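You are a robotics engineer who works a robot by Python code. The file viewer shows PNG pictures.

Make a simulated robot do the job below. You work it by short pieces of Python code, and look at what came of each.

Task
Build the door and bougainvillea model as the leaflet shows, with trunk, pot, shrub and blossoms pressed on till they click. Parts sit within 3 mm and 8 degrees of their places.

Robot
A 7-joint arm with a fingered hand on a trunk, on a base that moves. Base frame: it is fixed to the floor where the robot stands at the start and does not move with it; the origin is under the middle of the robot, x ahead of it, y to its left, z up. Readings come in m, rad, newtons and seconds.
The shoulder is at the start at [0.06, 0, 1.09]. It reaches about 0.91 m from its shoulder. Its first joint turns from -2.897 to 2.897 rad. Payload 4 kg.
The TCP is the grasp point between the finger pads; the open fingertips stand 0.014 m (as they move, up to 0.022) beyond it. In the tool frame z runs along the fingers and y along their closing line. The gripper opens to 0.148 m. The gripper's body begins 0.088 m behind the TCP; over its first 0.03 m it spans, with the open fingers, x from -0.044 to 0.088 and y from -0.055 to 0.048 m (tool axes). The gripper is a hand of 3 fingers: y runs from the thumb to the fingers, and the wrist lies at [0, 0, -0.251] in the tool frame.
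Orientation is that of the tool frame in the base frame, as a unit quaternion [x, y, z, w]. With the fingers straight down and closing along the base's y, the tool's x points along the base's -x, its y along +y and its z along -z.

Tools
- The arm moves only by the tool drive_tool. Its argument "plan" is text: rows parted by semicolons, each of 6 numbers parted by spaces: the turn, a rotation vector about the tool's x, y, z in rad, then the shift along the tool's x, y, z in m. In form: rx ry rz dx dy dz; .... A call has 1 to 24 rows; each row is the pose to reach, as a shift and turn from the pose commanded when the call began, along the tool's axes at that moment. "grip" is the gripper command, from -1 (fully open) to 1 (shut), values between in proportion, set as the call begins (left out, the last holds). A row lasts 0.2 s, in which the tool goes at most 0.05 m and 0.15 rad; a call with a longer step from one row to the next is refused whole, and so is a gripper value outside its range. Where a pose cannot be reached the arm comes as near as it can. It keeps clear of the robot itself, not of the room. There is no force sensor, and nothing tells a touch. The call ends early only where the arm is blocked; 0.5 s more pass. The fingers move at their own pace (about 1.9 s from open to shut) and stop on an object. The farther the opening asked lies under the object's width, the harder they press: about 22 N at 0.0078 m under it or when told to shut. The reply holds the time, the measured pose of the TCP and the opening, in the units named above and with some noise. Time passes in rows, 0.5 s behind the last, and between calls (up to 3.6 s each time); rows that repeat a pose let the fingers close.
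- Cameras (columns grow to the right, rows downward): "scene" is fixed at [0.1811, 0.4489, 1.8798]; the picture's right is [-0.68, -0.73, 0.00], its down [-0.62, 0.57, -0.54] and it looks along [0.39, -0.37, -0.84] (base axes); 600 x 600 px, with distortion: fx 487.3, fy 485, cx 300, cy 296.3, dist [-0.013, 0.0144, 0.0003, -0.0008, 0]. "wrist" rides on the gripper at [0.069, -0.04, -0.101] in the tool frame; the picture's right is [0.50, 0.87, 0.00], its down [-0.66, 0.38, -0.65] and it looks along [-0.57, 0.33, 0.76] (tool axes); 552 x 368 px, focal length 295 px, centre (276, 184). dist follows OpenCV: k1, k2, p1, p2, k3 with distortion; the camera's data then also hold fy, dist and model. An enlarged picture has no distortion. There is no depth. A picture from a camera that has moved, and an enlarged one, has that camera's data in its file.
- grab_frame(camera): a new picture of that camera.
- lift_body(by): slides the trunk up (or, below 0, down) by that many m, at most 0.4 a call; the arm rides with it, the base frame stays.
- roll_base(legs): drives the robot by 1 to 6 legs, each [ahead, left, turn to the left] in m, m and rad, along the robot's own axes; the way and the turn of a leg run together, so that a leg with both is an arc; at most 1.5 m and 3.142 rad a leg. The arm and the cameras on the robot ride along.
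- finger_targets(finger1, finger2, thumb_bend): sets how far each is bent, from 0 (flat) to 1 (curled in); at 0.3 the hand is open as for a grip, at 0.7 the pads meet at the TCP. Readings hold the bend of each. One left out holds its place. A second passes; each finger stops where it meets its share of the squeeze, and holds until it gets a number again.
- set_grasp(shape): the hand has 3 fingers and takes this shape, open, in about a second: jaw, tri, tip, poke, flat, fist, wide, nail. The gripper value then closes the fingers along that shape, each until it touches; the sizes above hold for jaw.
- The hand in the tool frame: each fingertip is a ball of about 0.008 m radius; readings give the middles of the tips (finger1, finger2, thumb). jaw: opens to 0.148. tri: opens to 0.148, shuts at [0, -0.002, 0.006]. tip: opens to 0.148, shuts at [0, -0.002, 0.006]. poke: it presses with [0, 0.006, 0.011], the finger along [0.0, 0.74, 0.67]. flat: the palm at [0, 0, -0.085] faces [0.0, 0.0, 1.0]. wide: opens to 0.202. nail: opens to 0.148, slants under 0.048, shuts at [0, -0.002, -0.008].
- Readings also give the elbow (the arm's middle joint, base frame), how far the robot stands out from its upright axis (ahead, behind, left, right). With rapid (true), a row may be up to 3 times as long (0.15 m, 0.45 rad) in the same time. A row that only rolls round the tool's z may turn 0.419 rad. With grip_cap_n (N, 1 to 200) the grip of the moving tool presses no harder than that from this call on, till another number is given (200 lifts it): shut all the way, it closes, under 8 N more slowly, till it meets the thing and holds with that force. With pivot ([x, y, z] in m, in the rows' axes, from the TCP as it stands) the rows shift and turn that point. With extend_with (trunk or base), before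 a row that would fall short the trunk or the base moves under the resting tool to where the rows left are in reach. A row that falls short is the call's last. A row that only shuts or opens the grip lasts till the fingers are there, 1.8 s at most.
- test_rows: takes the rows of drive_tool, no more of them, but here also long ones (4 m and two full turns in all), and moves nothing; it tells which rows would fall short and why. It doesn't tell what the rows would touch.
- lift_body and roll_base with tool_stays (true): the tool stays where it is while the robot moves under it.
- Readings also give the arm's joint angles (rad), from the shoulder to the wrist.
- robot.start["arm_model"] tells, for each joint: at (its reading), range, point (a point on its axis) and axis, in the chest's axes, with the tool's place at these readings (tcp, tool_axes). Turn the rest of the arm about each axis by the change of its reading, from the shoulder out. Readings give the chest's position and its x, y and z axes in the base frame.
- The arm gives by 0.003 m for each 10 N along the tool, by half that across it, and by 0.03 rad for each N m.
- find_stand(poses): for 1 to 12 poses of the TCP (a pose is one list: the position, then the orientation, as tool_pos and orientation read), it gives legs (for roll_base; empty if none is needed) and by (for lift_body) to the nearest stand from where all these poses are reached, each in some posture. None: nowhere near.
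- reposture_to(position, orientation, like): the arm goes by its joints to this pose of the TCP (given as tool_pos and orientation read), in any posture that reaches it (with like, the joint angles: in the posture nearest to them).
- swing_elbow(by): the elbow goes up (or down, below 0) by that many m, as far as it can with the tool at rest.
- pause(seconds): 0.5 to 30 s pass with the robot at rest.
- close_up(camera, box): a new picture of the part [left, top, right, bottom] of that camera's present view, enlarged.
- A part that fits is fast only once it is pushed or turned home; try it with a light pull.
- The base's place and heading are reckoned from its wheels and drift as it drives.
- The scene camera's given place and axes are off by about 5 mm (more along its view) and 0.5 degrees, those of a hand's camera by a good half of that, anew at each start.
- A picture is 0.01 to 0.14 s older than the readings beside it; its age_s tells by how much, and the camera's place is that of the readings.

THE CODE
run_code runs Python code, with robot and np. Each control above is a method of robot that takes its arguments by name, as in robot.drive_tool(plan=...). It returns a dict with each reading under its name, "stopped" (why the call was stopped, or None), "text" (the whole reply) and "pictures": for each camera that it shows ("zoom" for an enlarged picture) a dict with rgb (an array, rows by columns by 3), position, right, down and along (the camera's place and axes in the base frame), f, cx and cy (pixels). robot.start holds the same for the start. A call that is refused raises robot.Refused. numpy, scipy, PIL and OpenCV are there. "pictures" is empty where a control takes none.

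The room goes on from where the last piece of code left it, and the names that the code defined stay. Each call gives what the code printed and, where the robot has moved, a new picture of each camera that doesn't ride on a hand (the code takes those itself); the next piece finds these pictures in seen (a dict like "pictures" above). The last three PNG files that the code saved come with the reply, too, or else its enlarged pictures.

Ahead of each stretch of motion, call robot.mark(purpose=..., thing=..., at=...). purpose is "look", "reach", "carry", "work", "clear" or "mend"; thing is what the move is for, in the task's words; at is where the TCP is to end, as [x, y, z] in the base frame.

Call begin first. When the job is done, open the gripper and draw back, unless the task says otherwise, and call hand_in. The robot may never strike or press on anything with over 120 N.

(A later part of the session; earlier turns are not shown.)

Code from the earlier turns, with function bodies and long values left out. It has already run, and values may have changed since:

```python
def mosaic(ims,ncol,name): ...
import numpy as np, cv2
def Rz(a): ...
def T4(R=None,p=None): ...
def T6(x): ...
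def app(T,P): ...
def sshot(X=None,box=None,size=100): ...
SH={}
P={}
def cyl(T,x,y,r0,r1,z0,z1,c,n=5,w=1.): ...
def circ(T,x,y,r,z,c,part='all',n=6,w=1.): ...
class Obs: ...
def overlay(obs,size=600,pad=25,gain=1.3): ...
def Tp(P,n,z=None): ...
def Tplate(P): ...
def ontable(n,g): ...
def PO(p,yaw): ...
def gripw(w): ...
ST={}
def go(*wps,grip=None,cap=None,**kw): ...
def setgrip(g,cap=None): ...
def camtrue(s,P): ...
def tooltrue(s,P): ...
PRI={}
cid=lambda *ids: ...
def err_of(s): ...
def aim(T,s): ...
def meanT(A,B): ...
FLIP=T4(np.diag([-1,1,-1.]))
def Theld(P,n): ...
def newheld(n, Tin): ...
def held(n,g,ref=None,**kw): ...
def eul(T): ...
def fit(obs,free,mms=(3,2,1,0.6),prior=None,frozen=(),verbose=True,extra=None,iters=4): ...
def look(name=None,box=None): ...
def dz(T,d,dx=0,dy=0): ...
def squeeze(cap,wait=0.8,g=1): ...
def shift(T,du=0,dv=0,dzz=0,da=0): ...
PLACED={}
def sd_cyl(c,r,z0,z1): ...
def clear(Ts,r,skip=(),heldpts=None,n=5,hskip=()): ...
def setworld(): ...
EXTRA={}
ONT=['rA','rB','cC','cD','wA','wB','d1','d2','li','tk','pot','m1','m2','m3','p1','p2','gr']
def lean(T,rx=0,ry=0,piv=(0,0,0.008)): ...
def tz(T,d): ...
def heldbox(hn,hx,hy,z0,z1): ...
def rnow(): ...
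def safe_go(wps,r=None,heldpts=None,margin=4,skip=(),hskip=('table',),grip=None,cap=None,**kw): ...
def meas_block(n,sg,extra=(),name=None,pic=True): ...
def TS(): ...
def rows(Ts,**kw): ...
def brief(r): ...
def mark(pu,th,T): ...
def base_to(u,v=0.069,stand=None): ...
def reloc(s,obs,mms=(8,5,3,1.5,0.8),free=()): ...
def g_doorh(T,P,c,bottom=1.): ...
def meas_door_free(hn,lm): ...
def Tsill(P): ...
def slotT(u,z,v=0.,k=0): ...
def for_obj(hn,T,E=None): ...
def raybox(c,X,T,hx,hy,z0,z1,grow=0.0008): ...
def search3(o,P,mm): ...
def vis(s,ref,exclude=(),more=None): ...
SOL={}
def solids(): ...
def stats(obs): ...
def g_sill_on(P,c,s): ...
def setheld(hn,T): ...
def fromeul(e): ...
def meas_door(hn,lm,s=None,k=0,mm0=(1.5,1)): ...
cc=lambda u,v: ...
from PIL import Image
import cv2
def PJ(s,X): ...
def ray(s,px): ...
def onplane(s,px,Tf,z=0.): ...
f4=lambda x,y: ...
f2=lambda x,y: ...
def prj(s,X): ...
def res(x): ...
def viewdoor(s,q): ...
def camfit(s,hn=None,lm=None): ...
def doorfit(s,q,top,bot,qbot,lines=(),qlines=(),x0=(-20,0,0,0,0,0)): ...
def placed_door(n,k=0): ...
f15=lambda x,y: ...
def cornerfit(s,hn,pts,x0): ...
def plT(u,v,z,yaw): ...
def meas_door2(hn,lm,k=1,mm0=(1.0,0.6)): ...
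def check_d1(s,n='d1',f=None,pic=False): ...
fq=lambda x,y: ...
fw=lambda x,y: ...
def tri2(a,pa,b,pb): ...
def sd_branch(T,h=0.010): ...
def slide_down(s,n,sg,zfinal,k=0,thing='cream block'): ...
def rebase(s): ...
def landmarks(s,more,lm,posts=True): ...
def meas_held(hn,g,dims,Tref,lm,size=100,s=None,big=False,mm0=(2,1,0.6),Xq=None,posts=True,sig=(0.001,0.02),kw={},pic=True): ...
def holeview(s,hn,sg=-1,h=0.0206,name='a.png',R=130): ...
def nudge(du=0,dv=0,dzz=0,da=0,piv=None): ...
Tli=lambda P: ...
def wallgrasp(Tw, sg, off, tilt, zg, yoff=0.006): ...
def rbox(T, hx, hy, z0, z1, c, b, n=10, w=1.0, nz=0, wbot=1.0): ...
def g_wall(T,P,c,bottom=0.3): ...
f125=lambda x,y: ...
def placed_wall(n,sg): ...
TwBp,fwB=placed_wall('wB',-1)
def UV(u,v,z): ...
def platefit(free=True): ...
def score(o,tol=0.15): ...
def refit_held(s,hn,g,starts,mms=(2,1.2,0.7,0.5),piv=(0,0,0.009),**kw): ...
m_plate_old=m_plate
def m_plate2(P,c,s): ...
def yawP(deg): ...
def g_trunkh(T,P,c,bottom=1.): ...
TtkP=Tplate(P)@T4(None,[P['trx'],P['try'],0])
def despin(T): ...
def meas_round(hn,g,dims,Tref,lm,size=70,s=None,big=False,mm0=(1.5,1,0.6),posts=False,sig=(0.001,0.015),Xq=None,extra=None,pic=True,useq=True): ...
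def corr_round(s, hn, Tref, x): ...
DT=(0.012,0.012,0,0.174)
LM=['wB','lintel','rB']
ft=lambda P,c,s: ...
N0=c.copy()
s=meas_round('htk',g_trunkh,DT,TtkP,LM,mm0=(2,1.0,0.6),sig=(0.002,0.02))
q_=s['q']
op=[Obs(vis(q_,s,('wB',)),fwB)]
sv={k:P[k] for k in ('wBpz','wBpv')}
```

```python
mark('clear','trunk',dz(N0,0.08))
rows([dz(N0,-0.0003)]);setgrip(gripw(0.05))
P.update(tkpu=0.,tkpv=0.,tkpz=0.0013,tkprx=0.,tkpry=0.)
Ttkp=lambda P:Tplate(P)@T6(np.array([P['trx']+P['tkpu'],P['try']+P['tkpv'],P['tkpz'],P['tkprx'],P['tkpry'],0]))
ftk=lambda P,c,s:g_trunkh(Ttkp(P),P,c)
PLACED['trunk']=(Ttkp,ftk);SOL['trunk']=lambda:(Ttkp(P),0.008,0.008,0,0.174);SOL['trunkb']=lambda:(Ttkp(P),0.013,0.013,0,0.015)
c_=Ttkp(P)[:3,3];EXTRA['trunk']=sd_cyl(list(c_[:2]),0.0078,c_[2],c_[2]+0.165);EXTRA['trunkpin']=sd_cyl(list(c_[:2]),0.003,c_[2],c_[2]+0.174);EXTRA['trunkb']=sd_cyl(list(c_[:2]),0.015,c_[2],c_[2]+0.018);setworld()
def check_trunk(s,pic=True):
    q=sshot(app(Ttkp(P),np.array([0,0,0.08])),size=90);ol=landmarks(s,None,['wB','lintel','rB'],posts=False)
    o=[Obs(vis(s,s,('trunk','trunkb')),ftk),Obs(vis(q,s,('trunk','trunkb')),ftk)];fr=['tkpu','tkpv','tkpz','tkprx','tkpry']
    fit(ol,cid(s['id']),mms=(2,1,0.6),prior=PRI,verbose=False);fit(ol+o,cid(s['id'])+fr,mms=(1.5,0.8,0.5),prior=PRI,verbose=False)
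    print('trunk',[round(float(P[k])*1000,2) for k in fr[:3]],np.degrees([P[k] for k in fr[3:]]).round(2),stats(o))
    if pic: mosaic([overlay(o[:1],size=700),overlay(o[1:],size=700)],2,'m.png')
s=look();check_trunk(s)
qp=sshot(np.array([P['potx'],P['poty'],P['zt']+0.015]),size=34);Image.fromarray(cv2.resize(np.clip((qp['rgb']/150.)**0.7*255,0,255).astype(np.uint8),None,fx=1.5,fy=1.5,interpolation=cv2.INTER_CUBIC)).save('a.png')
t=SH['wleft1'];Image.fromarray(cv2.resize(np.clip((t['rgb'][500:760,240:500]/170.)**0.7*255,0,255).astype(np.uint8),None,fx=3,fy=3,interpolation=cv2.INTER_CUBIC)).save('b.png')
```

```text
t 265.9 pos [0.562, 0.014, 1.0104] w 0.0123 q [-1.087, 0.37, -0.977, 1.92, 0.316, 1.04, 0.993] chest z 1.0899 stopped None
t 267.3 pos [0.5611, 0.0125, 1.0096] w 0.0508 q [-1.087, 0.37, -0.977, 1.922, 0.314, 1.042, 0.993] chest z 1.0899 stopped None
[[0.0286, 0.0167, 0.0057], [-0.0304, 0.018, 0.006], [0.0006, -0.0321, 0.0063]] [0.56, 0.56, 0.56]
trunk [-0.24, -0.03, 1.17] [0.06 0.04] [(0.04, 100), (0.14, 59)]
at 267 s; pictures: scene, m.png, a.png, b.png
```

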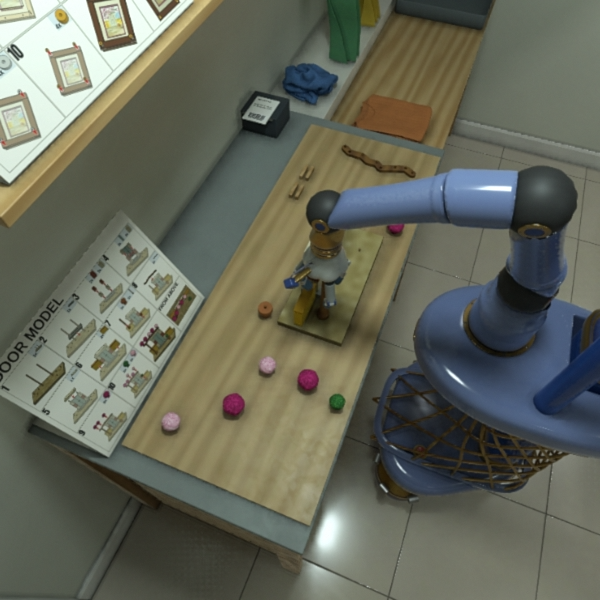

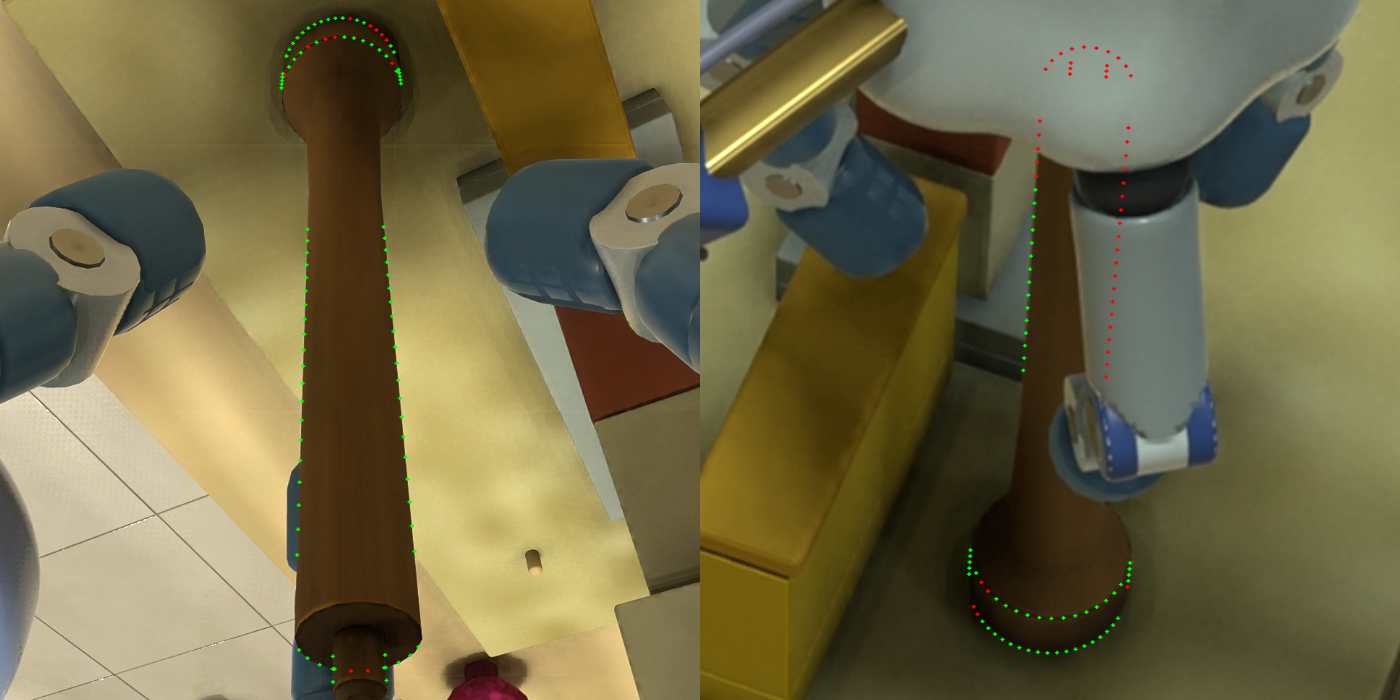

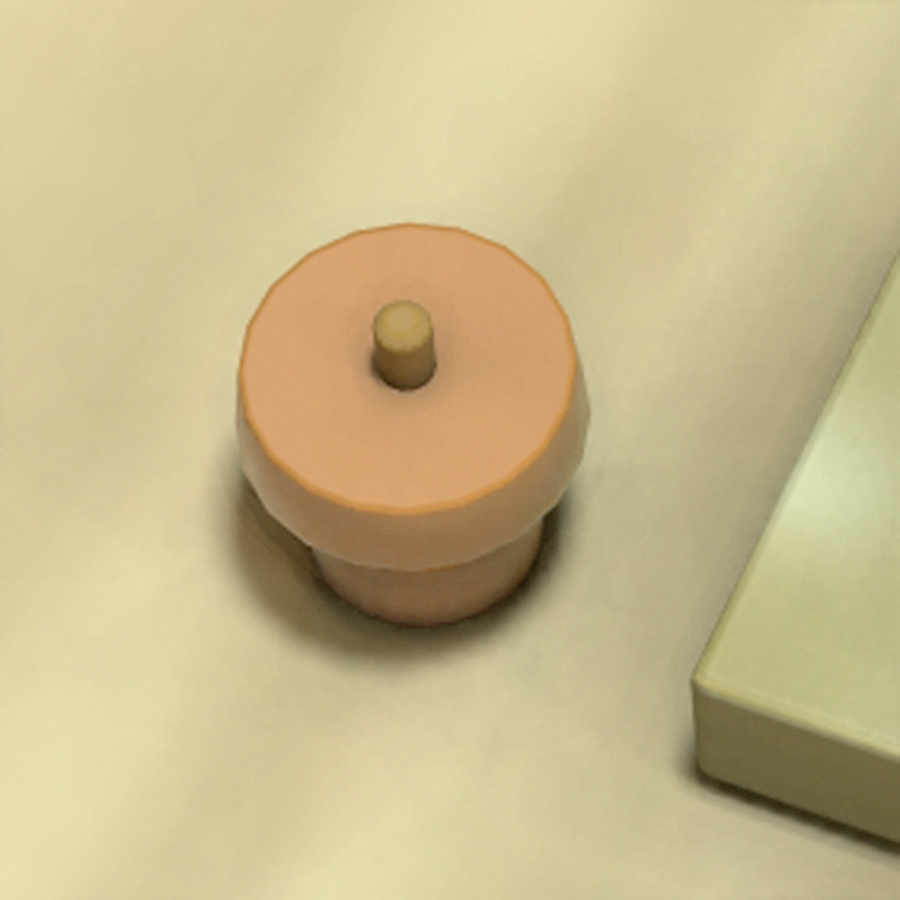

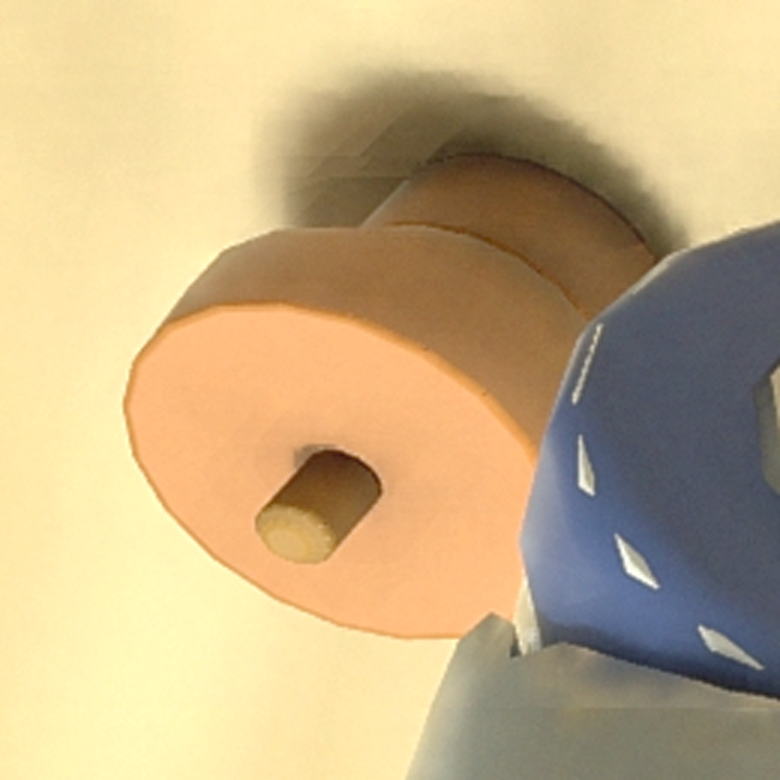

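```python
t=SH['wleft1'];fa=lambda x,y:((x+0.5)/1.5-0.5,(y+0.5)/1.5-0.5);fb=lambda x,y:((x+0.5)/3-0.5+240,(y+0.5)/3-0.5+500)
for n,a,b in(('pintop',(402,321),(293,537)),('pinbase',(407,365),(342,482))):
    X,e=tri2(qp,fa(*a),t,fb(*b));print(n,X.round(4),round(X[2]-P['zt'],4),round(e*1000,2))
P['potx'],P['poty']=X[:2];P.update(oh=X[2]-P['zt'],ort=0.017,orw=0.018,ozw=X[2]-P['zt']-0.009,orf=0.012,oph=0.008)
def g_pot(T,P,c,bottom=0.5):
    L=circ(T,0,0,P['ort'],P['oh'],c,'all',n=9,w=1.)
    L+=circ(T,0,0,P['orf'],0.0002,c,'near',n=8,w=bottom)
    L+=cyl(T,0,0,P['orw'],P['ort'],P['ozw']+0.001,P['oh']-0.001,c,n=5,w=0.7)
    L+=cyl(T,0,0,0.00295,0.00295,P['oh']+0.001,P['oh']+0.006,c,n=5,w=1.)
    L+=circ(T,0,0,0.003,P['oh'],c,'near',n=3,w=0.4)
    return L
o=[Obs(qp,ontable('pot',g_pot)),Obs(t,ontable('pot',g_pot))]
fit(o,['potx','poty','oh','ort','orf'],mms=(2.5,1.5,1,0.6));fit(o,['potx','poty','oh','ort','orf','orw'],mms=(1,0.6,0.4))
# height of the widest ring from its near edge in the scene zoom
for z in (0.018,0.020,0.022,0.024,0.026): print(z,[round(float(np.linalg.norm(onplane(qp,fa(*p),Tp(P,'pot'),z)[:2]))*1000,1) for p in((415,572),(590,410),(237,420))],[round(float(np.linalg.norm(onplane(t,fb(*p),Tp(P,'pot'),z)[:2]))*1000,1) for p in((285,230),(222,252))])
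mosaic([overlay(o[:1],size=700),overlay(o[1:],size=700)],2,'m.png')
```

```text
pintop [0.6677 0.1001 0.9052] 0.0405 0.41
pinbase [0.6676 0.1003 0.8974] 0.0327 0.13
potx=667.51(0.02)  poty=100.38(0.02)  oh=32.30(0.04)  ort=16.92(0.02)  orf=11.33(0.05)
med|res| mm, n: [(0.11, 78), (0.12, 59)]
potx=667.50(0.02)  poty=100.38(0.02)  oh=32.30(0.04)  ort=16.91(0.02)  orf=11.25(0.05)  orw=17.71(0.07)
med|res| mm, n: [(0.09, 78), (0.09, 59)]
0.018 [15.3, 17.8, 18.5] [16.3, 17.9]
0.02 [16.5, 17.7, 18.2] [16.9, 17.8]
0.022 [17.7, 17.8, 17.9] [17.8, 17.9]
0.024 [18.8, 17.8, 17.8] [18.8, 18.2]
0.026 [20.0, 18.0, 17.7] [20.0, 18.8]
at 267 s; pictures: m.png
```

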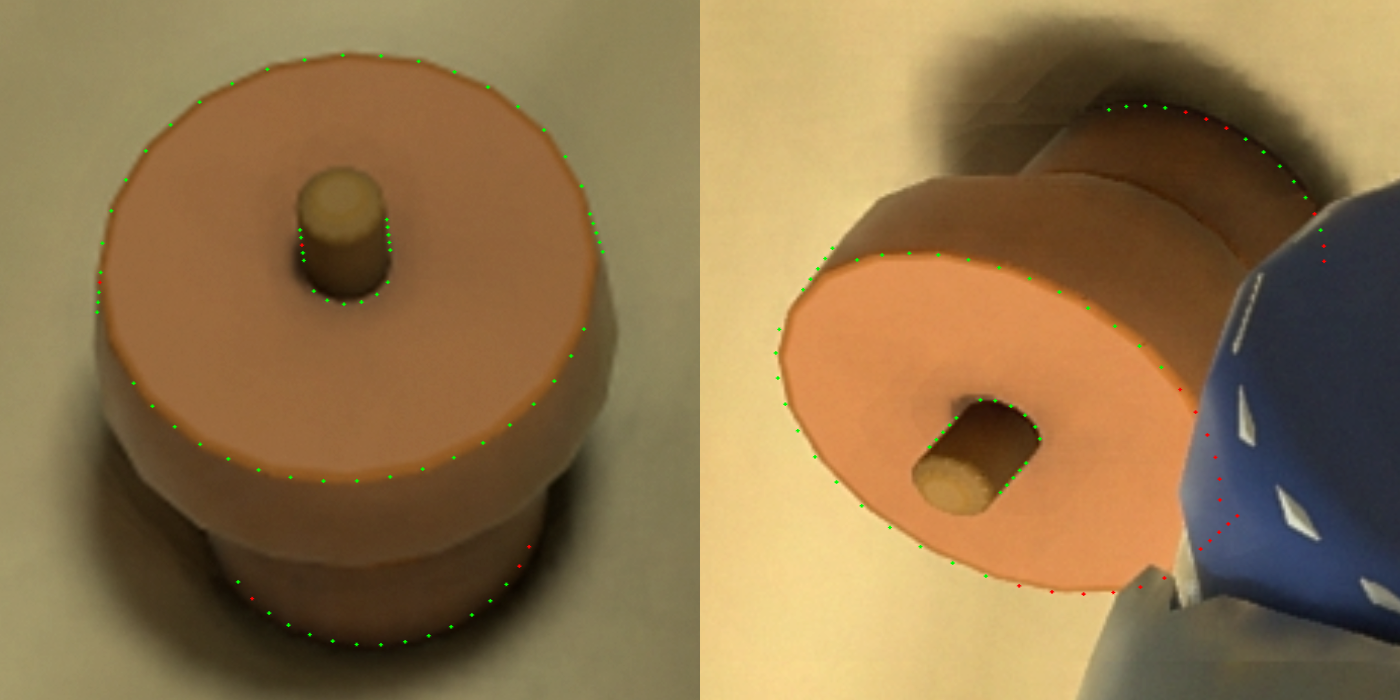

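```python
P.update(ozw=0.022,orw=0.0179)
def g_pot(T,P,c,bottom=0.5):
    L=circ(T,0,0,P['ort'],P['oh'],c,'all',n=9,w=1.)
    L+=circ(T,0,0,P['orf'],0.0002,c,'near',n=8,w=bottom)
    L+=circ(T,0,0,P['orw']-0.0001,P['ozw'],c,'near',n=8,w=0.5)
    L+=cyl(T,0,0,P['orw'],P['ort'],P['ozw']+0.001,P['oh']-0.001,c,n=5,w=0.7)
    L+=cyl(T,0,0,0.00295,0.00295,P['oh']+0.001,P['oh']+0.006,c,n=5,w=1.)
    L+=circ(T,0,0,0.003,P['oh'],c,'near',n=3,w=0.4)
    return L
setworld()
TpotP=Tplate(P)@T4(None,[P['ptx'],P['pty'],0])
for ang in range(-60,300,15):
    T=PO(app(TpotP,np.array([0,0,0.035])),yawP(ang))
    c1=clear([dz(T,0.02),T],0.025,n=2,skip=('plate','pin_pot','table'))[0];c2=clear([T,dz(T,0.03)],0.034,n=3,skip=('plate','pin_pot','table'))[0]
    print(ang,'cam',(ang+120)%360,c1[:3],c2[:3])
```

```text
-60 cam 60 (-6.0, 'stackR', 'thp') (-10.8, 'stackR', 'thp')
-45 cam 75 (1.2, 'stackR', 'thp') (-2.3, 'stackR', 'thp')
-30 cam 90 (4.1, 'lintel', 'palm') (4.1, 'lintel', 'palm')
-15 cam 105 (-13.1, 'lintel', 'cam') (-13.1, 'lintel', 'cam')
0 cam 120 (-24.8, 'lintel', 'cam') (-24.7, 'lintel', 'cam')
15 cam 135 (-24.8, 'lintel', 'cam') (-24.7, 'lintel', 'cam')
30 cam 150 (-14.0, 'lintel', 'cam') (-14.0, 'lintel', 'cam')
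45 cam 165 (-5.8, 'wAp', 'f1m') (-10.6, 'wAp', 'f1m')
60 cam 180 (-6.0, 'stackR', 'f1p') (-10.8, 'stackR', 'f1p')
75 cam 195 (1.2, 'stackR', 'f1p') (-2.3, 'stackR', 'f1p')
90 cam 210 (4.0, 'lintel', 'palm') (4.0, 'lintel', 'palm')
105 cam 225 (3.4, 'lintel', 'palm') (2.8, 'wAp', 'f2m')
120 cam 240 (-1.7, 'wAp', 'f2m') (-5.3, 'wAp', 'f2m')
135 cam 255 (-5.8, 'wAp', 'f2m') (-10.6, 'wAp', 'f2m')
150 cam 270 (-6.9, 'wAp', 'f2m') (-12.3, 'wAp', 'f2m')
165 cam 285 (-5.8, 'wAp', 'f2m') (-10.6, 'wAp', 'f2m')
180 cam 300 (-6.0, 'stackR', 'f2p') (-10.8, 'stackR', 'f2p')
195 cam 315 (1.2, 'stackR', 'f2p') (-2.3, 'stackR', 'f2p')
210 cam 330 (6.2, 'lintel', 'palm') (6.2, 'lintel', 'palm')
225 cam 345 (5.8, 'wAp', 'thm') (2.8, 'wAp', 'thm')
240 cam 0 (-1.7, 'wAp', 'thm') (-5.3, 'wAp', 'thm')
255 cam 15 (-5.8, 'wAp', 'thm') (-10.6, 'wAp', 'thm')
270 cam 30 (-6.9, 'wAp', 'thm') (-12.3, 'wAp', 'thm')
285 cam 45 (-5.8, 'wAp', 'thm') (-10.6, 'wAp', 'thm')
at 267 s; pictures: none, as the robot has not moved
```

```python
for ang in (85,90,95,100):
  for rx,ry in ((-5,0),(-8,0),(-7,-3),(-7,3)):
    T=lean(PO(app(TpotP,np.array([0,0,0.035])),yawP(ang)),rx,ry)
    c1=clear([dz(T,0.02),T],0.025,n=2,skip=('plate','pin_pot','table'))[0];c2=clear([T,dz(T,0.03)],0.034,n=3,skip=('plate','pin_pot','table'))[0]
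    print(ang,rx,ry,c1[:3],c2[:3])
Gd=lean(PO(np.array([P['potx'],P['poty'],P['zt']+0.035]),yawP(92)),-7,0)
for ang in (62,75,92):
    G_=lean(PO(np.array([P['potx'],P['poty'],P['zt']+0.035]),yawP(ang)),-7,0);print(ang,[x[:3] for x in clear([dz(G_,0.08),dz(G_,0.04),G_],0.038,n=4)])
```

```text
85 -5 0 (11.9, 'lintel', 'palm') (9.9, 'sill', 'f1d')
85 -8 0 (14.6, 'sill', 'f1d') (10.5, 'sill', 'f1d')
85 -7 -3 (13.1, 'lintel', 'palm') (9.3, 'sill', 'f1d')
85 -7 3 (14.7, 'stackR', 'f1p') (11.4, 'sill', 'f1d')
90 -5 0 (12.4, 'lintel', 'palm') (12.1, 'sill', 'f1d')
90 -8 0 (16.2, 'sill', 'f1d') (12.7, 'sill', 'f1d')
90 -7 -3 (13.4, 'lintel', 'palm') (11.5, 'sill', 'f1d')
90 -7 3 (16.7, 'sill', 'f1d') (13.5, 'sill', 'f1d')
95 -5 0 (12.6, 'lintel', 'palm') (12.6, 'lintel', 'palm')
95 -8 0 (17.6, 'lintel', 'palm') (15.0, 'sill', 'f1d')
95 -7 -3 (13.9, 'lintel', 'palm') (13.9, 'lintel', 'palm')
95 -7 3 (17.3, 'wAp', 'f2m') (14.7, 'wAp', 'f2m')
100 -5 0 (12.3, 'lintel', 'palm') (10.0, 'wAp', 'f2m')
100 -8 0 (15.5, 'wAp', 'f2m') (12.2, 'wAp', 'f2m')
100 -7 -3 (14.8, 'lintel', 'palm') (12.3, 'wAp', 'f2m')
100 -7 3 (13.6, 'wAp', 'f2m') (10.8, 'wAp', 'f2m')
62 [(-7.8, 'plate', 'thd'), (11.6, 'table', 'thd'), (12.2, 'pot', 'thd'), (13.0, 'wBp', 'thp')]
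75 [(-9.9, 'plate', 'thd'), (0.2, 'wBp', 'thp'), (11.6, 'table', 'thd'), (12.2, 'pot', 'thd')]
92 [(-9.9, 'plate', 'thd'), (-3.0, 'wBp', 'thp'), (11.6, 'table', 'thd'), (12.2, 'pot', 'thd')]
at 267 s; pictures: none, as the robot has not moved
```

```python
Gd=lean(PO(np.array([P['potx'],P['poty'],P['zt']+0.035]),yawP(30)),-7,0);pre=dz(Gd,0.035)
print([x[:3] for x in clear([dz(Gd,0.1),pre,Gd],0.036,n=4)])
a=ST['cmd'].copy();up=dz(a,0.08)
mark('reach','pot',Gd)
E0=fromeul([1,-0.3,1.5,-0.5,0.15,0])
prec=pre@np.linalg.inv(E0)
safe_go([up,PO(UV(0.2,0.62,1.075),yawP(30)),dz(prec,0.06),prec],grip=gripw(0.056),margin=4,blend=0.035,acc=0.016)
s=look();ol=landmarks(s,None,['wB','rB','lintel'],posts=False);op=Obs(vis(s,s),ontable('pot',g_pot))
fit(ol+[op],cid(s['id']),mms=(5,3,2,1,0.6),prior=PRI,verbose=False);print(stats(ol+[op]),'pot top in tool',app(np.linalg.inv(tooltrue(s,P)),app(Tp(P,'pot'),np.array([0,0,0.026])))*1000,'err',eul(err_of(s)))
mosaic([overlay(ol+[op],size=1000)],1,'m.png')
```

```text
[(9.6, 'plate', 'f2d'), (10.2, 'pot', 'thd'), (11.9, 'table', 'thd'), (30.0, 'wBp', 'f2p')]
clear [(12.0, 'trunk', 'f2d', 0.2), (12.8, 'trunkpin', 'f2d', 0.21), (15.4, 'pot', 'thd', 1.0), (22.7, 'lintel', 'f2d', 0.23)]
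t 269.6 pos [0.6636, 0.0988, 0.933] w 0.0561 q [-0.834, 0.834, -0.84, 1.489, 0.55, 1.051, 0.979] chest z 1.0902 stopped None
[(0.31, 12), (0.31, 40), (0.19, 49), (0.34, 4), (0.14, 94)] pot top in tool [ 1.0888 -2.9863 41.6471] err [-0.09 -1.68  3.6  -0.5   0.17 -0.21]
at 270 s; pictures: scene, m.png
```

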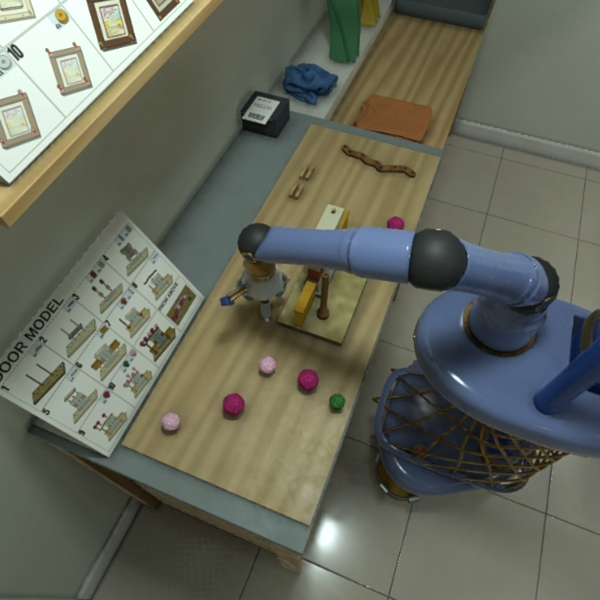

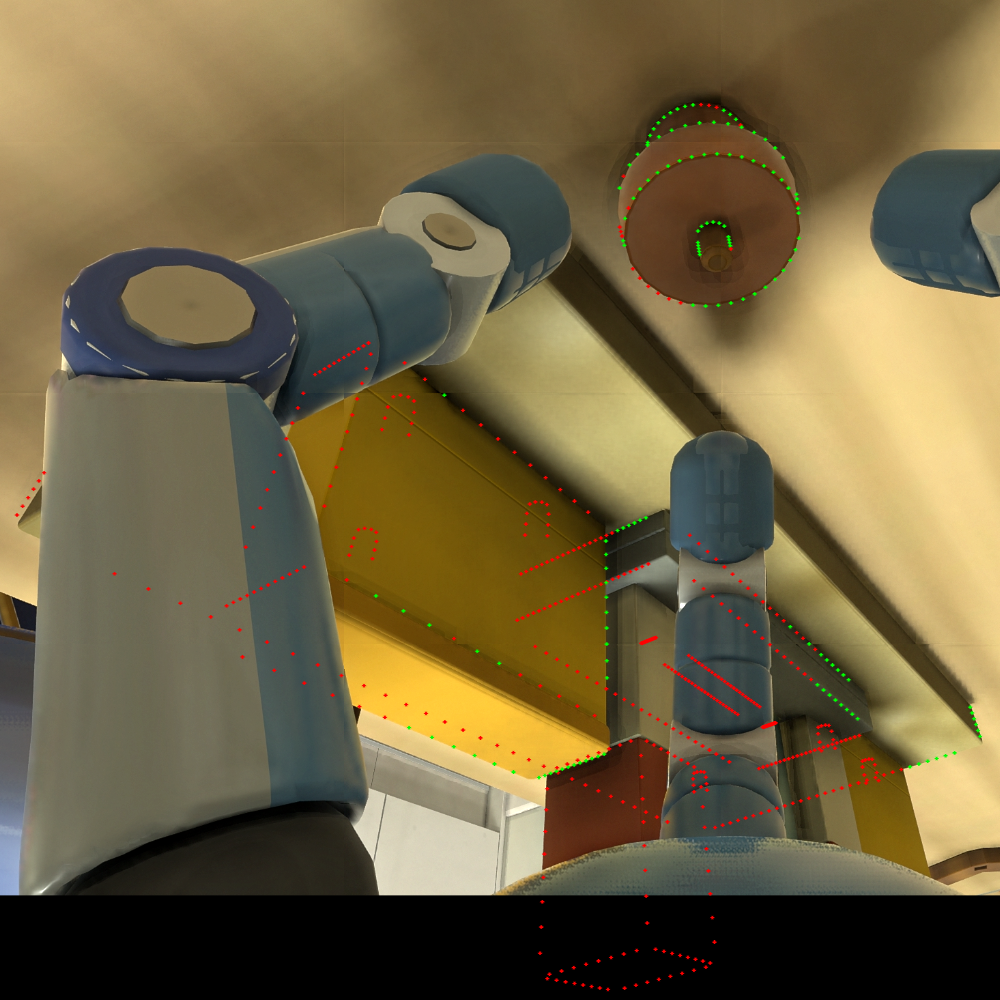

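```python
fit(ol,cid(s['id']),mms=(4,3,2,1,0.6),prior=PRI,verbose=False);print(stats(ol),eul(err_of(s)))
old=(P['potx'],P['poty']);fit([op],['potx','poty'],mms=(3,2,1,0.6),verbose=False);print('pot shift',(np.array([P['potx'],P['poty']])-old)*1000,stats([op]))
m_plate=m_plate_old;qs2,o=platefit(False);m_plate=m_plate2
sv={k:P[k] for k in('wBpu','wBpv','wBpa')};ow=[Obs(vis(qs2[0],s,('wB',)),fwB)];fit(ow,list(sv),mms=(1,0.5));P.update(sv)
mosaic([overlay(ol+[op],size=1000)],1,'m.png')
```

```text
[(0.02, 12), (0.3, 39), (0.06, 48), (0.21, 4)] [-1.5  -1.04  4.34 -0.53  0.19 -0.24]
pot shift [-0.1906 -1.3084] [(0.14, 94)]
plate moved u,v mm, deg [-0.3  -0.07] -0.079 [(0.14, 92), (0.22, 20), (0.11, 60)]
wBpu=0.23(0.05)  wBpv=-0.24(0.04)  wBpa=0.23(1.12)
med|res| mm, n: [(0.07, 102)]
at 270 s; pictures: m.png
```

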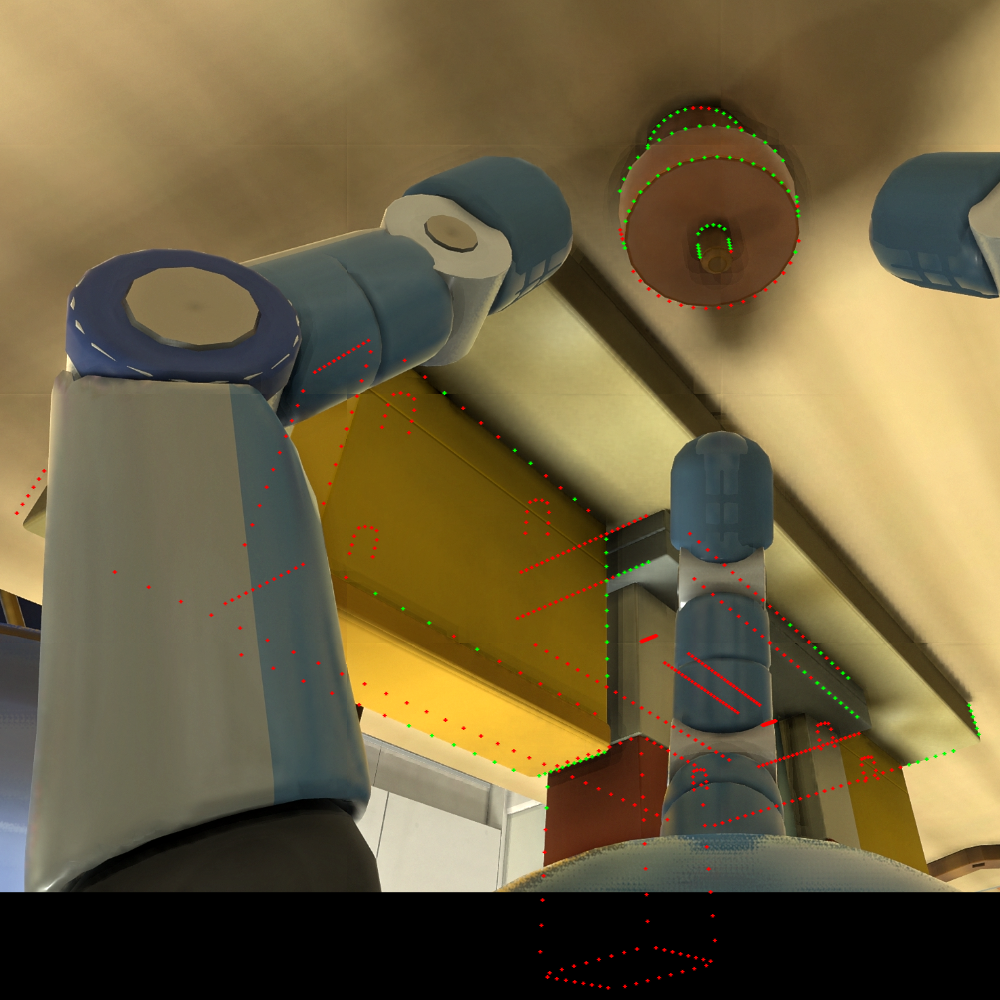

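```python
P['potx'],P['poty']=old
fit([op],cid(s['id']),mms=(3,2,1,0.6),prior=PRI,verbose=False);print(stats([op]),'err',eul(err_of(s)))
G=aim(Gd,s);go(G,acc=0.012,end=0.005)
s1=look();op=Obs(vis(s1,s1),ontable('pot',g_pot));fit([op],cid(s1['id']),mms=(4,3,2,1,0.6),prior=PRI,verbose=False)
Tin=np.linalg.inv(tooltrue(s1,P))@T4(Rz(yawP(30)-np.pi/2),Tp(P,'pot')[:3,3]);g_=app(Tin,np.array([0,0,0.026]))*1000;print(stats([op]),'grip point in tool',g_,eul(Tin@FLIP),'err',eul(err_of(s1)))
mosaic([overlay([op],size=700,pad=150)],1,'m.png')
if np.hypot(g_[0],g_[1])<2.5 and abs(g_[2]-9)<2:
    squeeze(14,0.6);hp=newheld('hpot',Tin)
    s=look();oh=Obs(vis(s,s),held('hpot',g_pot));fit([oh],hp,mms=(4,3,2,1,0.6),prior={hp[5]:(0,0.0005)},verbose=False);print('in hand',eul(Theld(P,'hpot')@FLIP),stats([oh]))
    mosaic([overlay([op],size=700,pad=150),overlay([oh],size=700,pad=150)],2,'m.png')
```

```text
[(0.05, 94)] err [ 0.52 -1.97  2.36 -0.38  0.03 -0.27]
t 270.6 pos [0.6662, 0.0997, 0.9009] w 0.0561 q [-0.813, 0.878, -0.805, 1.508, 0.579, 0.979, 0.963] chest z 1.0902 stopped None
[(0.09, 94)] grip point in tool [-1.1517 -1.0783 10.7441] [-1.22 -4.34 36.54  7.2  -0.15  0.14] err [ 1.65 -1.07  0.59 -0.57  0.19 -0.4 ]
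t 272.3 pos [0.6661, 0.0997, 0.9009] w 0.0333 q [-0.813, 0.876, -0.805, 1.51, 0.579, 0.979, 0.963] chest z 1.0902 stopped None
272.9 [[0.0178, 0.0102, 0.0052], [-0.019, 0.0111, 0.005], [0.0001, -0.025, 0.0045]] 0.0336
in hand [-0.92 -3.94 35.87  5.34  0.52  0.1 ] [(0.11, 79)]
at 273 s; pictures: scene, m.png
```

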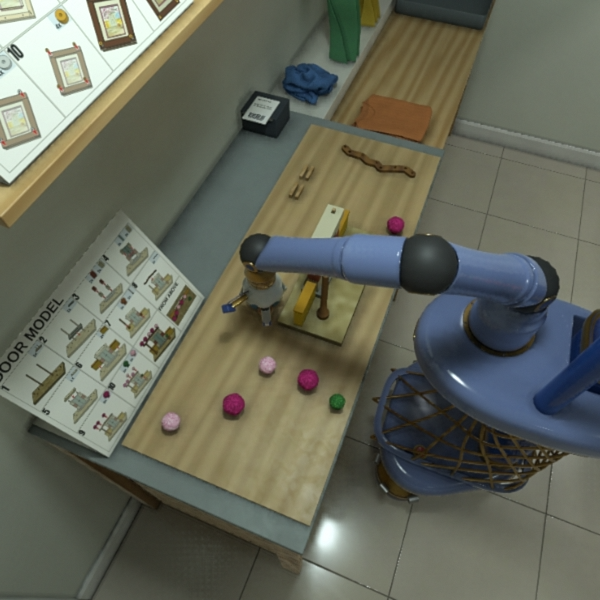

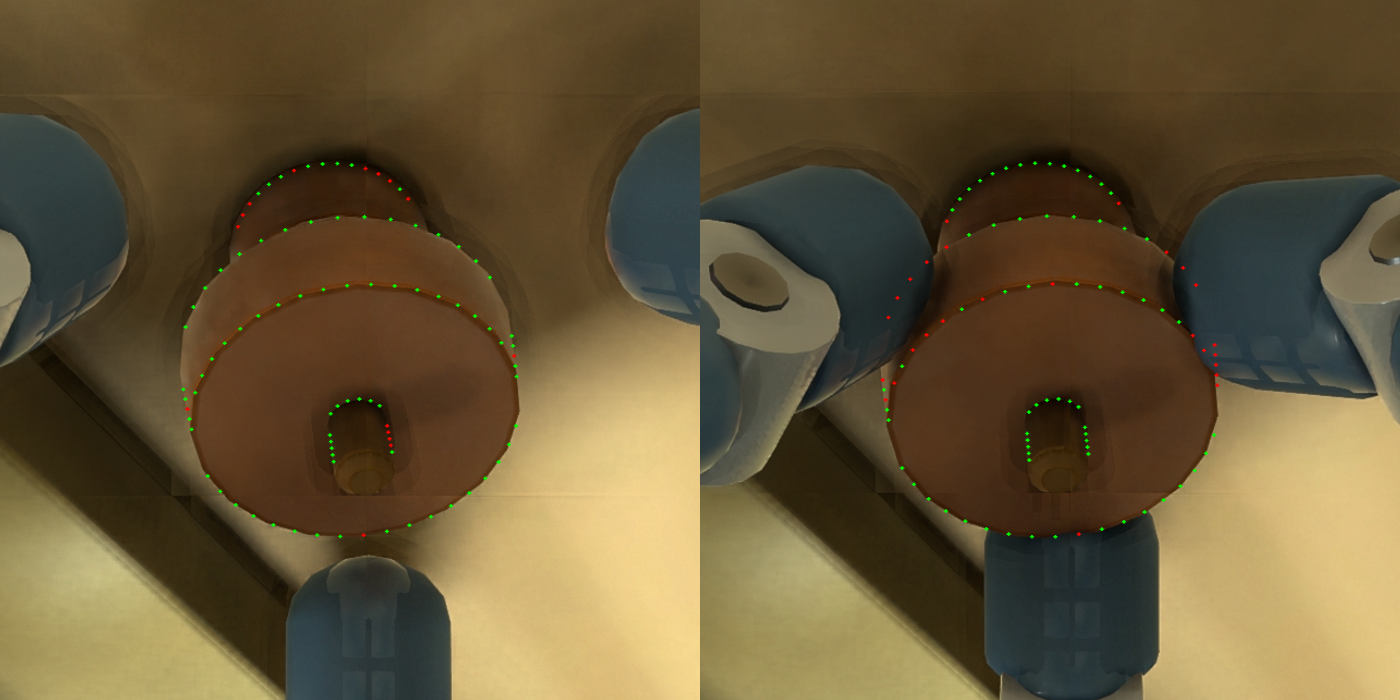

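```python
ONT.remove('pot');setworld()
Kp=T4(Rz(np.radians(93-90)))
mark('carry','pot',dz(TpotP,0.036))
go(dz(ST['cmd'],0.025),acc=0.01,vmax=0.02);print(ST['r']['fingertips'])
s=look();oh=Obs(vis(s,s),held('hpot',g_pot,bottom=1.));fit([oh],hp,mms=(3,2,1,0.6),prior={hp[5]:(0,0.0005)},verbose=False);print('in hand',eul(Theld(P,'hpot')@FLIP),stats([oh]))
mosaic([overlay([oh],size=700,pad=150)],1,'m.png')
assert stats([oh])[0][0]<0.15 and stats([oh])[0][1]>60 and abs(Theld(P,'hpot')[2,3]-0.036)<0.002
hbp=heldbox('hpot',0.013,0.013,0,0.04)
c=for_obj('hpot',TpotP@T4(None,[0,0,0.0185])@Kp,fromeul([0.5,-1,1,-0.2,0.2,-0.3]))
a=ST['cmd'].copy()
def at(T,u,v,z):
    T=T.copy();T[:3,3]=UV(u,v,z);return T
m_=meanT(a,c)
wps=[at(a,0.215,0.66,1.04),at(meanT(a,m_),0.28,0.62,1.125),at(m_,0.43,0.49,1.125),at(c,0.462,0.455,1.02),shift(c,0.004,-0.012,0.03),c]
safe_go(wps,heldpts=hbp,blend=0.05,end=0.006,acc=0.016);print(ST['r']['fingertips'])
s=look();q=sshot(app(TpotP,np.array([0,0,0.03])),size=60)
Image.fromarray(s['rgb']).resize((1104,736)).save('c.png');Image.fromarray(q['rgb']).save('b.png')
```

```text
t 274.0 pos [0.6665, 0.0993, 0.9267] w 0.0336 q [-0.822, 0.838, -0.824, 1.494, 0.552, 1.026, 0.976] chest z 1.0902 stopped None
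[[0.0178, 0.0102, 0.0052], [-0.0206, 0.0115, 0.0054], [0.0001, -0.025, 0.0045]]
in hand [-0.46 -4.14 35.39  4.79  0.83  0.09] [(0.07, 79)]
clear [(7.6, 'pin_pot', 'held', 1.0), (8.7, 'lintel', 'palm', 1.0), (16.6, 'stackR', 'f1p', 1.0), (19.5, 'plate', 'held', 1.0)]
t 278.0 pos [0.6384, -0.193, 0.9398] w 0.0337 q [-0.51, 0.389, -0.953, 2.166, 0.515, 0.717, -0.815] chest z 1.09 stopped None
[[0.0178, 0.0102, 0.0052], [-0.0197, 0.0099, 0.0048], [0.0001, -0.025, 0.0045]]
at 278 s; pictures: scene, m.png, c.png, b.png
```

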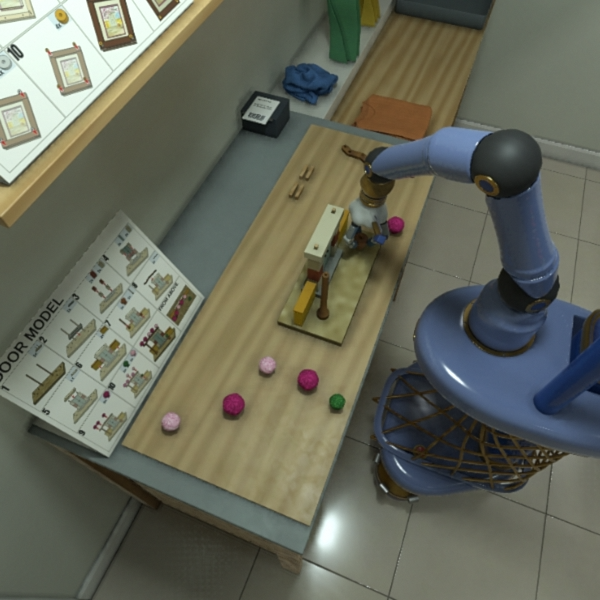

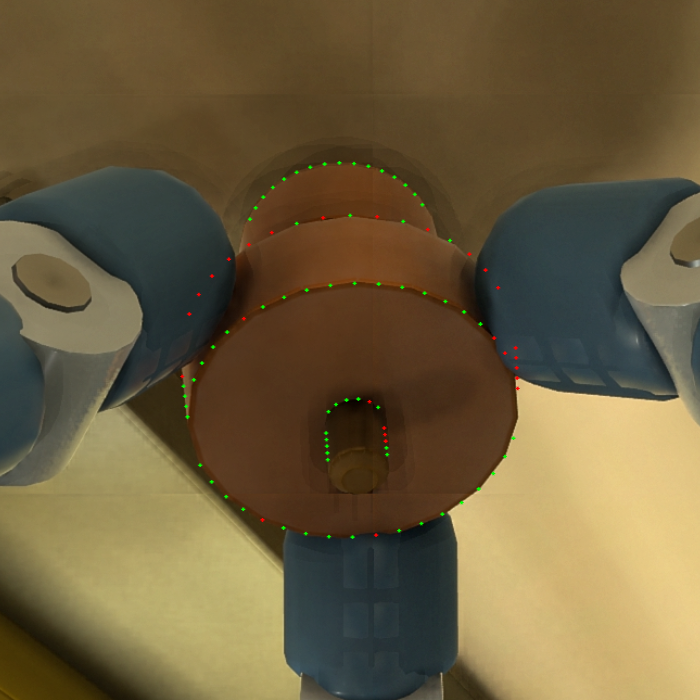

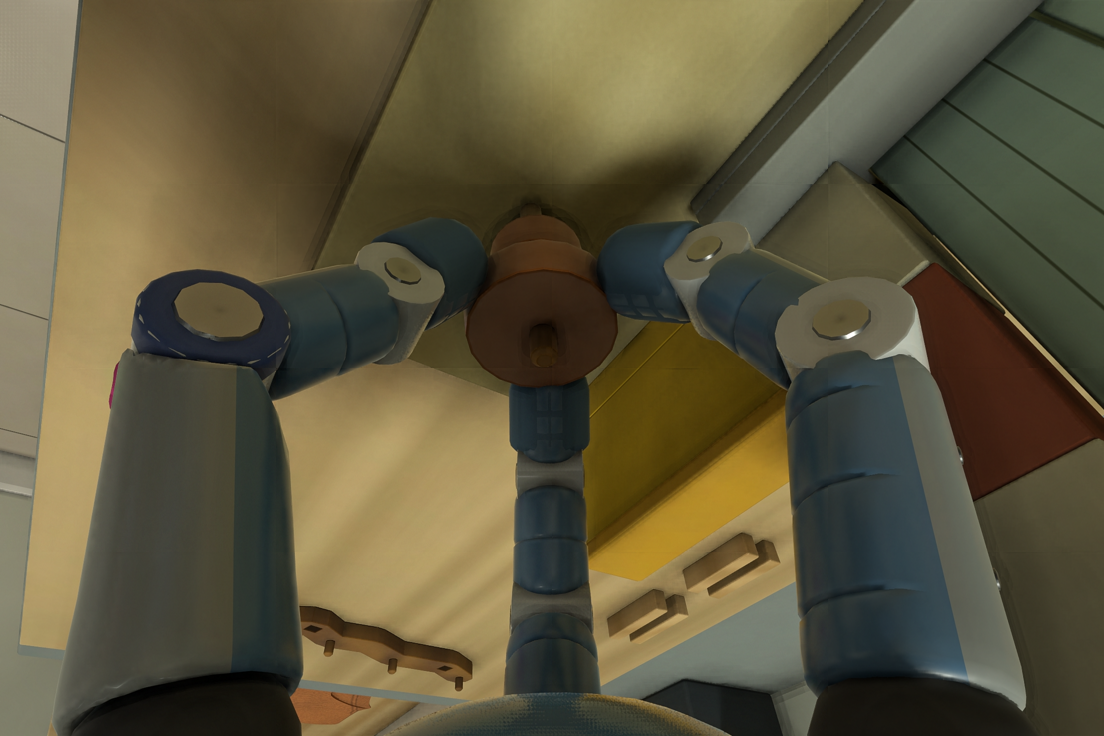

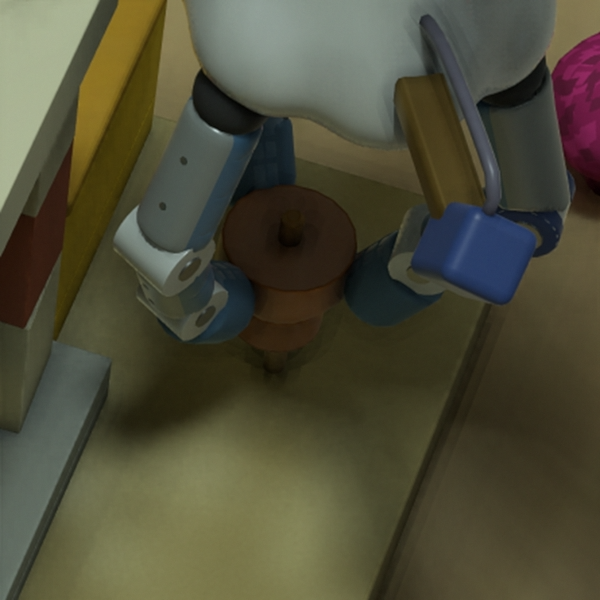

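```python
g_poth=lambda T,P,c:g_pot(T,P,c,bottom=1.)
DP=(0.011,0.011,0.002,0.032);LM=['wA','rA','cA','cC']
s=meas_round('hpot',g_poth,DP,TpotP,LM,s=s,big=True,size=50,mm0=(1.5,1,0.6))
```

```text
wrist [ 1.67  1.79 17.67  0.19  0.18] both [ 1.69  1.97 17.43  0.19  0.12] 
  in hand [-0.29 -4.31 35.5   4.6   1.09  0.07] err [-1.34  0.97  2.14 -0.2   0.04 -0.21] [(0.03, 8), (0.43, 3), (0.04, 31), (0.05, 31), (0.19, 27), (0.27, 26), (0.49, 4), (0.06, 77), (0.11, 63)]
at 278 s; pictures: m.png
```

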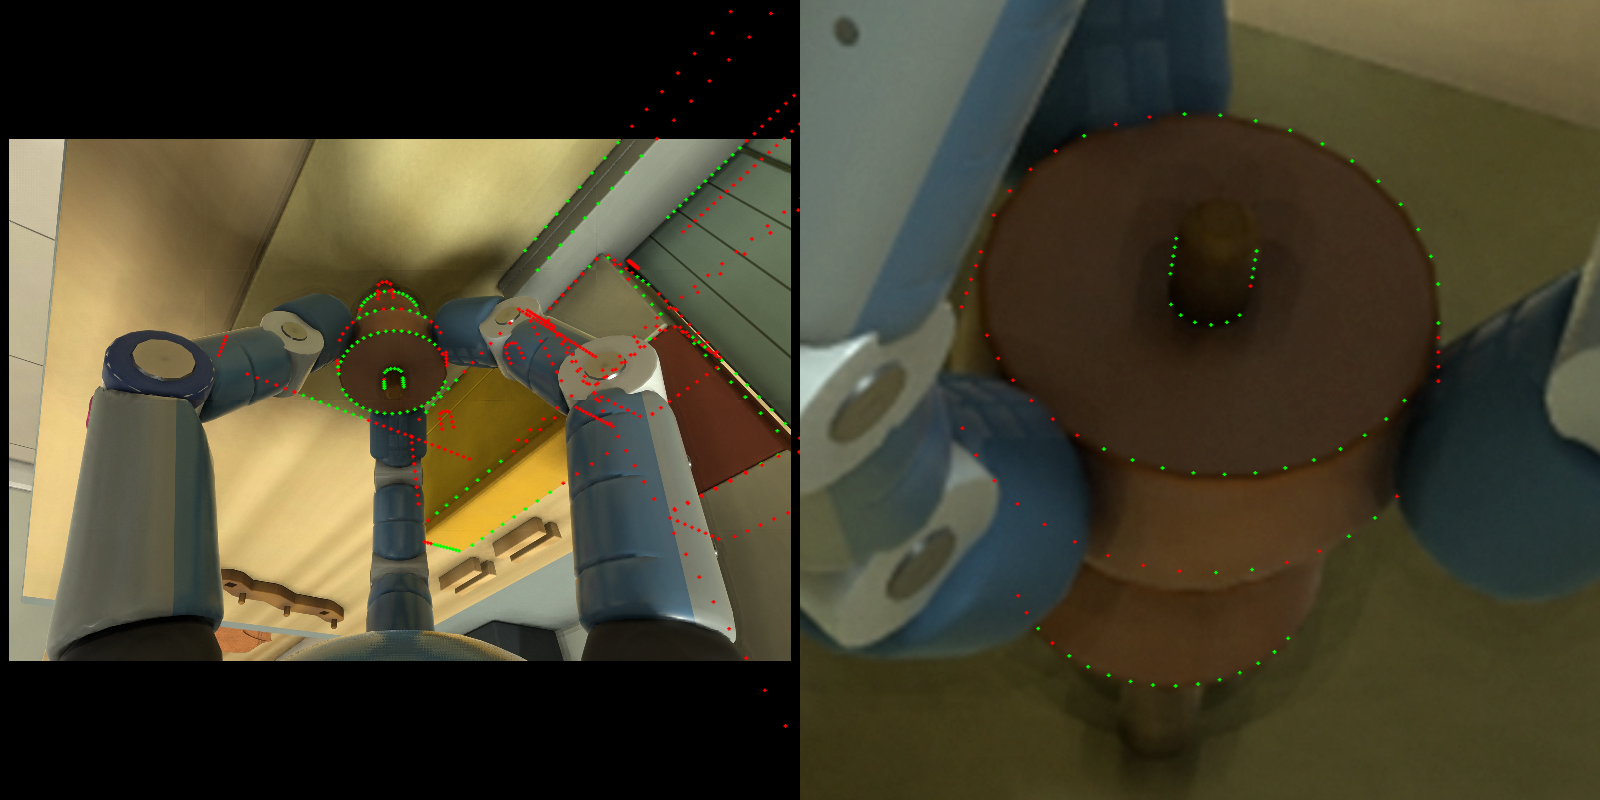

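```python
def pinview(s,Tpin,h=0.010,R=90,k=4,gain=110.):
    c,_=prj(s,app(Tpin,np.array([0,0,h/2])));x0,y0=max(int(c[0]-R),0),max(int(c[1]-R),0)
    cr=np.zeros((2*R,2*R,3));t_=s['rgb'][y0:y0+2*R,x0:x0+2*R];cr[:t_.shape[0],:t_.shape[1]]=t_
    im=cv2.resize(np.clip((cr/gain)**0.7*255,0,255).astype(np.uint8),None,fx=k,fy=k,interpolation=cv2.INTER_CUBIC)
    cam=camtrue(s,P)[:3,3]
    for L in cyl(Tpin,0,0,0.00295,0.00295,0.0005,h-0.002,cam,n=5)+circ(Tpin,0,0,0.003,0,cam,'near',n=3):
        for a in prj(s,L[0])[0]: cv2.circle(im,(int((a[0]-x0+0.5)*k),int((a[1]-y0+0.5)*k)),2,(255,0,0),-1)
    return im
Image.fromarray(np.hstack([pinview(s,TpotP,gain=90.),pinview(s['q'],TpotP,gain=90.)])).save('a.png')
```

```text
at 278 s; pictures: a.png
```

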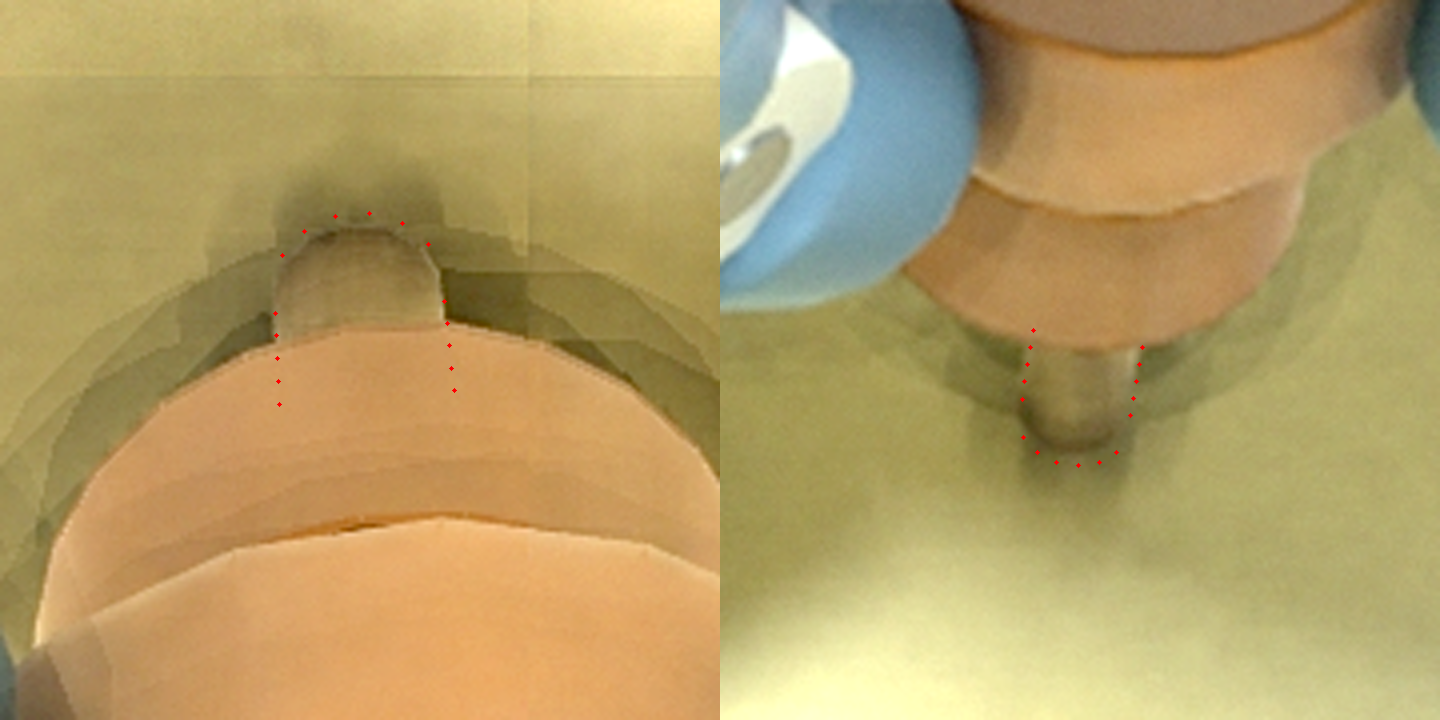

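```python
c=corr_round(s,'hpot',TpotP,[0,0,12.8,0,0,0]);mark('work','pot',dz(c,-0.012));rows([meanT(ST['cmd'],c),c])
s=meas_round('hpot',g_poth,DP,TpotP,LM,size=50,mm0=(1.0,0.6))
d=s['off'][:3,3]*1000
if max(abs(d[0]),abs(d[1]))<0.8:
    rows([nudge(-0.7*d[0],-0.7*d[1],-(d[2]-11.3)),nudge(-0.7*d[0],-0.7*d[1],-(d[2]-9.5)),nudge(-0.7*d[0],-0.7*d[1],-(d[2]-7))])
    s=meas_round('hpot',g_poth,DP,TpotP,LM,size=50,mm0=(2.5,1.5,0.6),sig=(0.002,0.03))
```

```text
t 278.7 pos [0.6379, -0.1911, 0.9362] w 0.0337 q [-0.503, 0.393, -0.942, 2.175, 0.525, 0.703, -0.822] chest z 1.09 stopped None
wrist [-0.09  0.79 13.29  0.11  0.12] both [ 0.01  0.98 13.17  0.17  0.19] 
  in hand [-0.26 -4.29 35.48  4.54  1.11  0.07] err [-1.54  1.87  1.86 -0.33  0.22 -0.28] [(0.04, 9), (0.04, 34), (0.09, 31), (0.09, 25), (0.26, 23), (0.38, 3), (0.05, 77), (0.1, 64)]
at 279 s; pictures: scene, m.png
```

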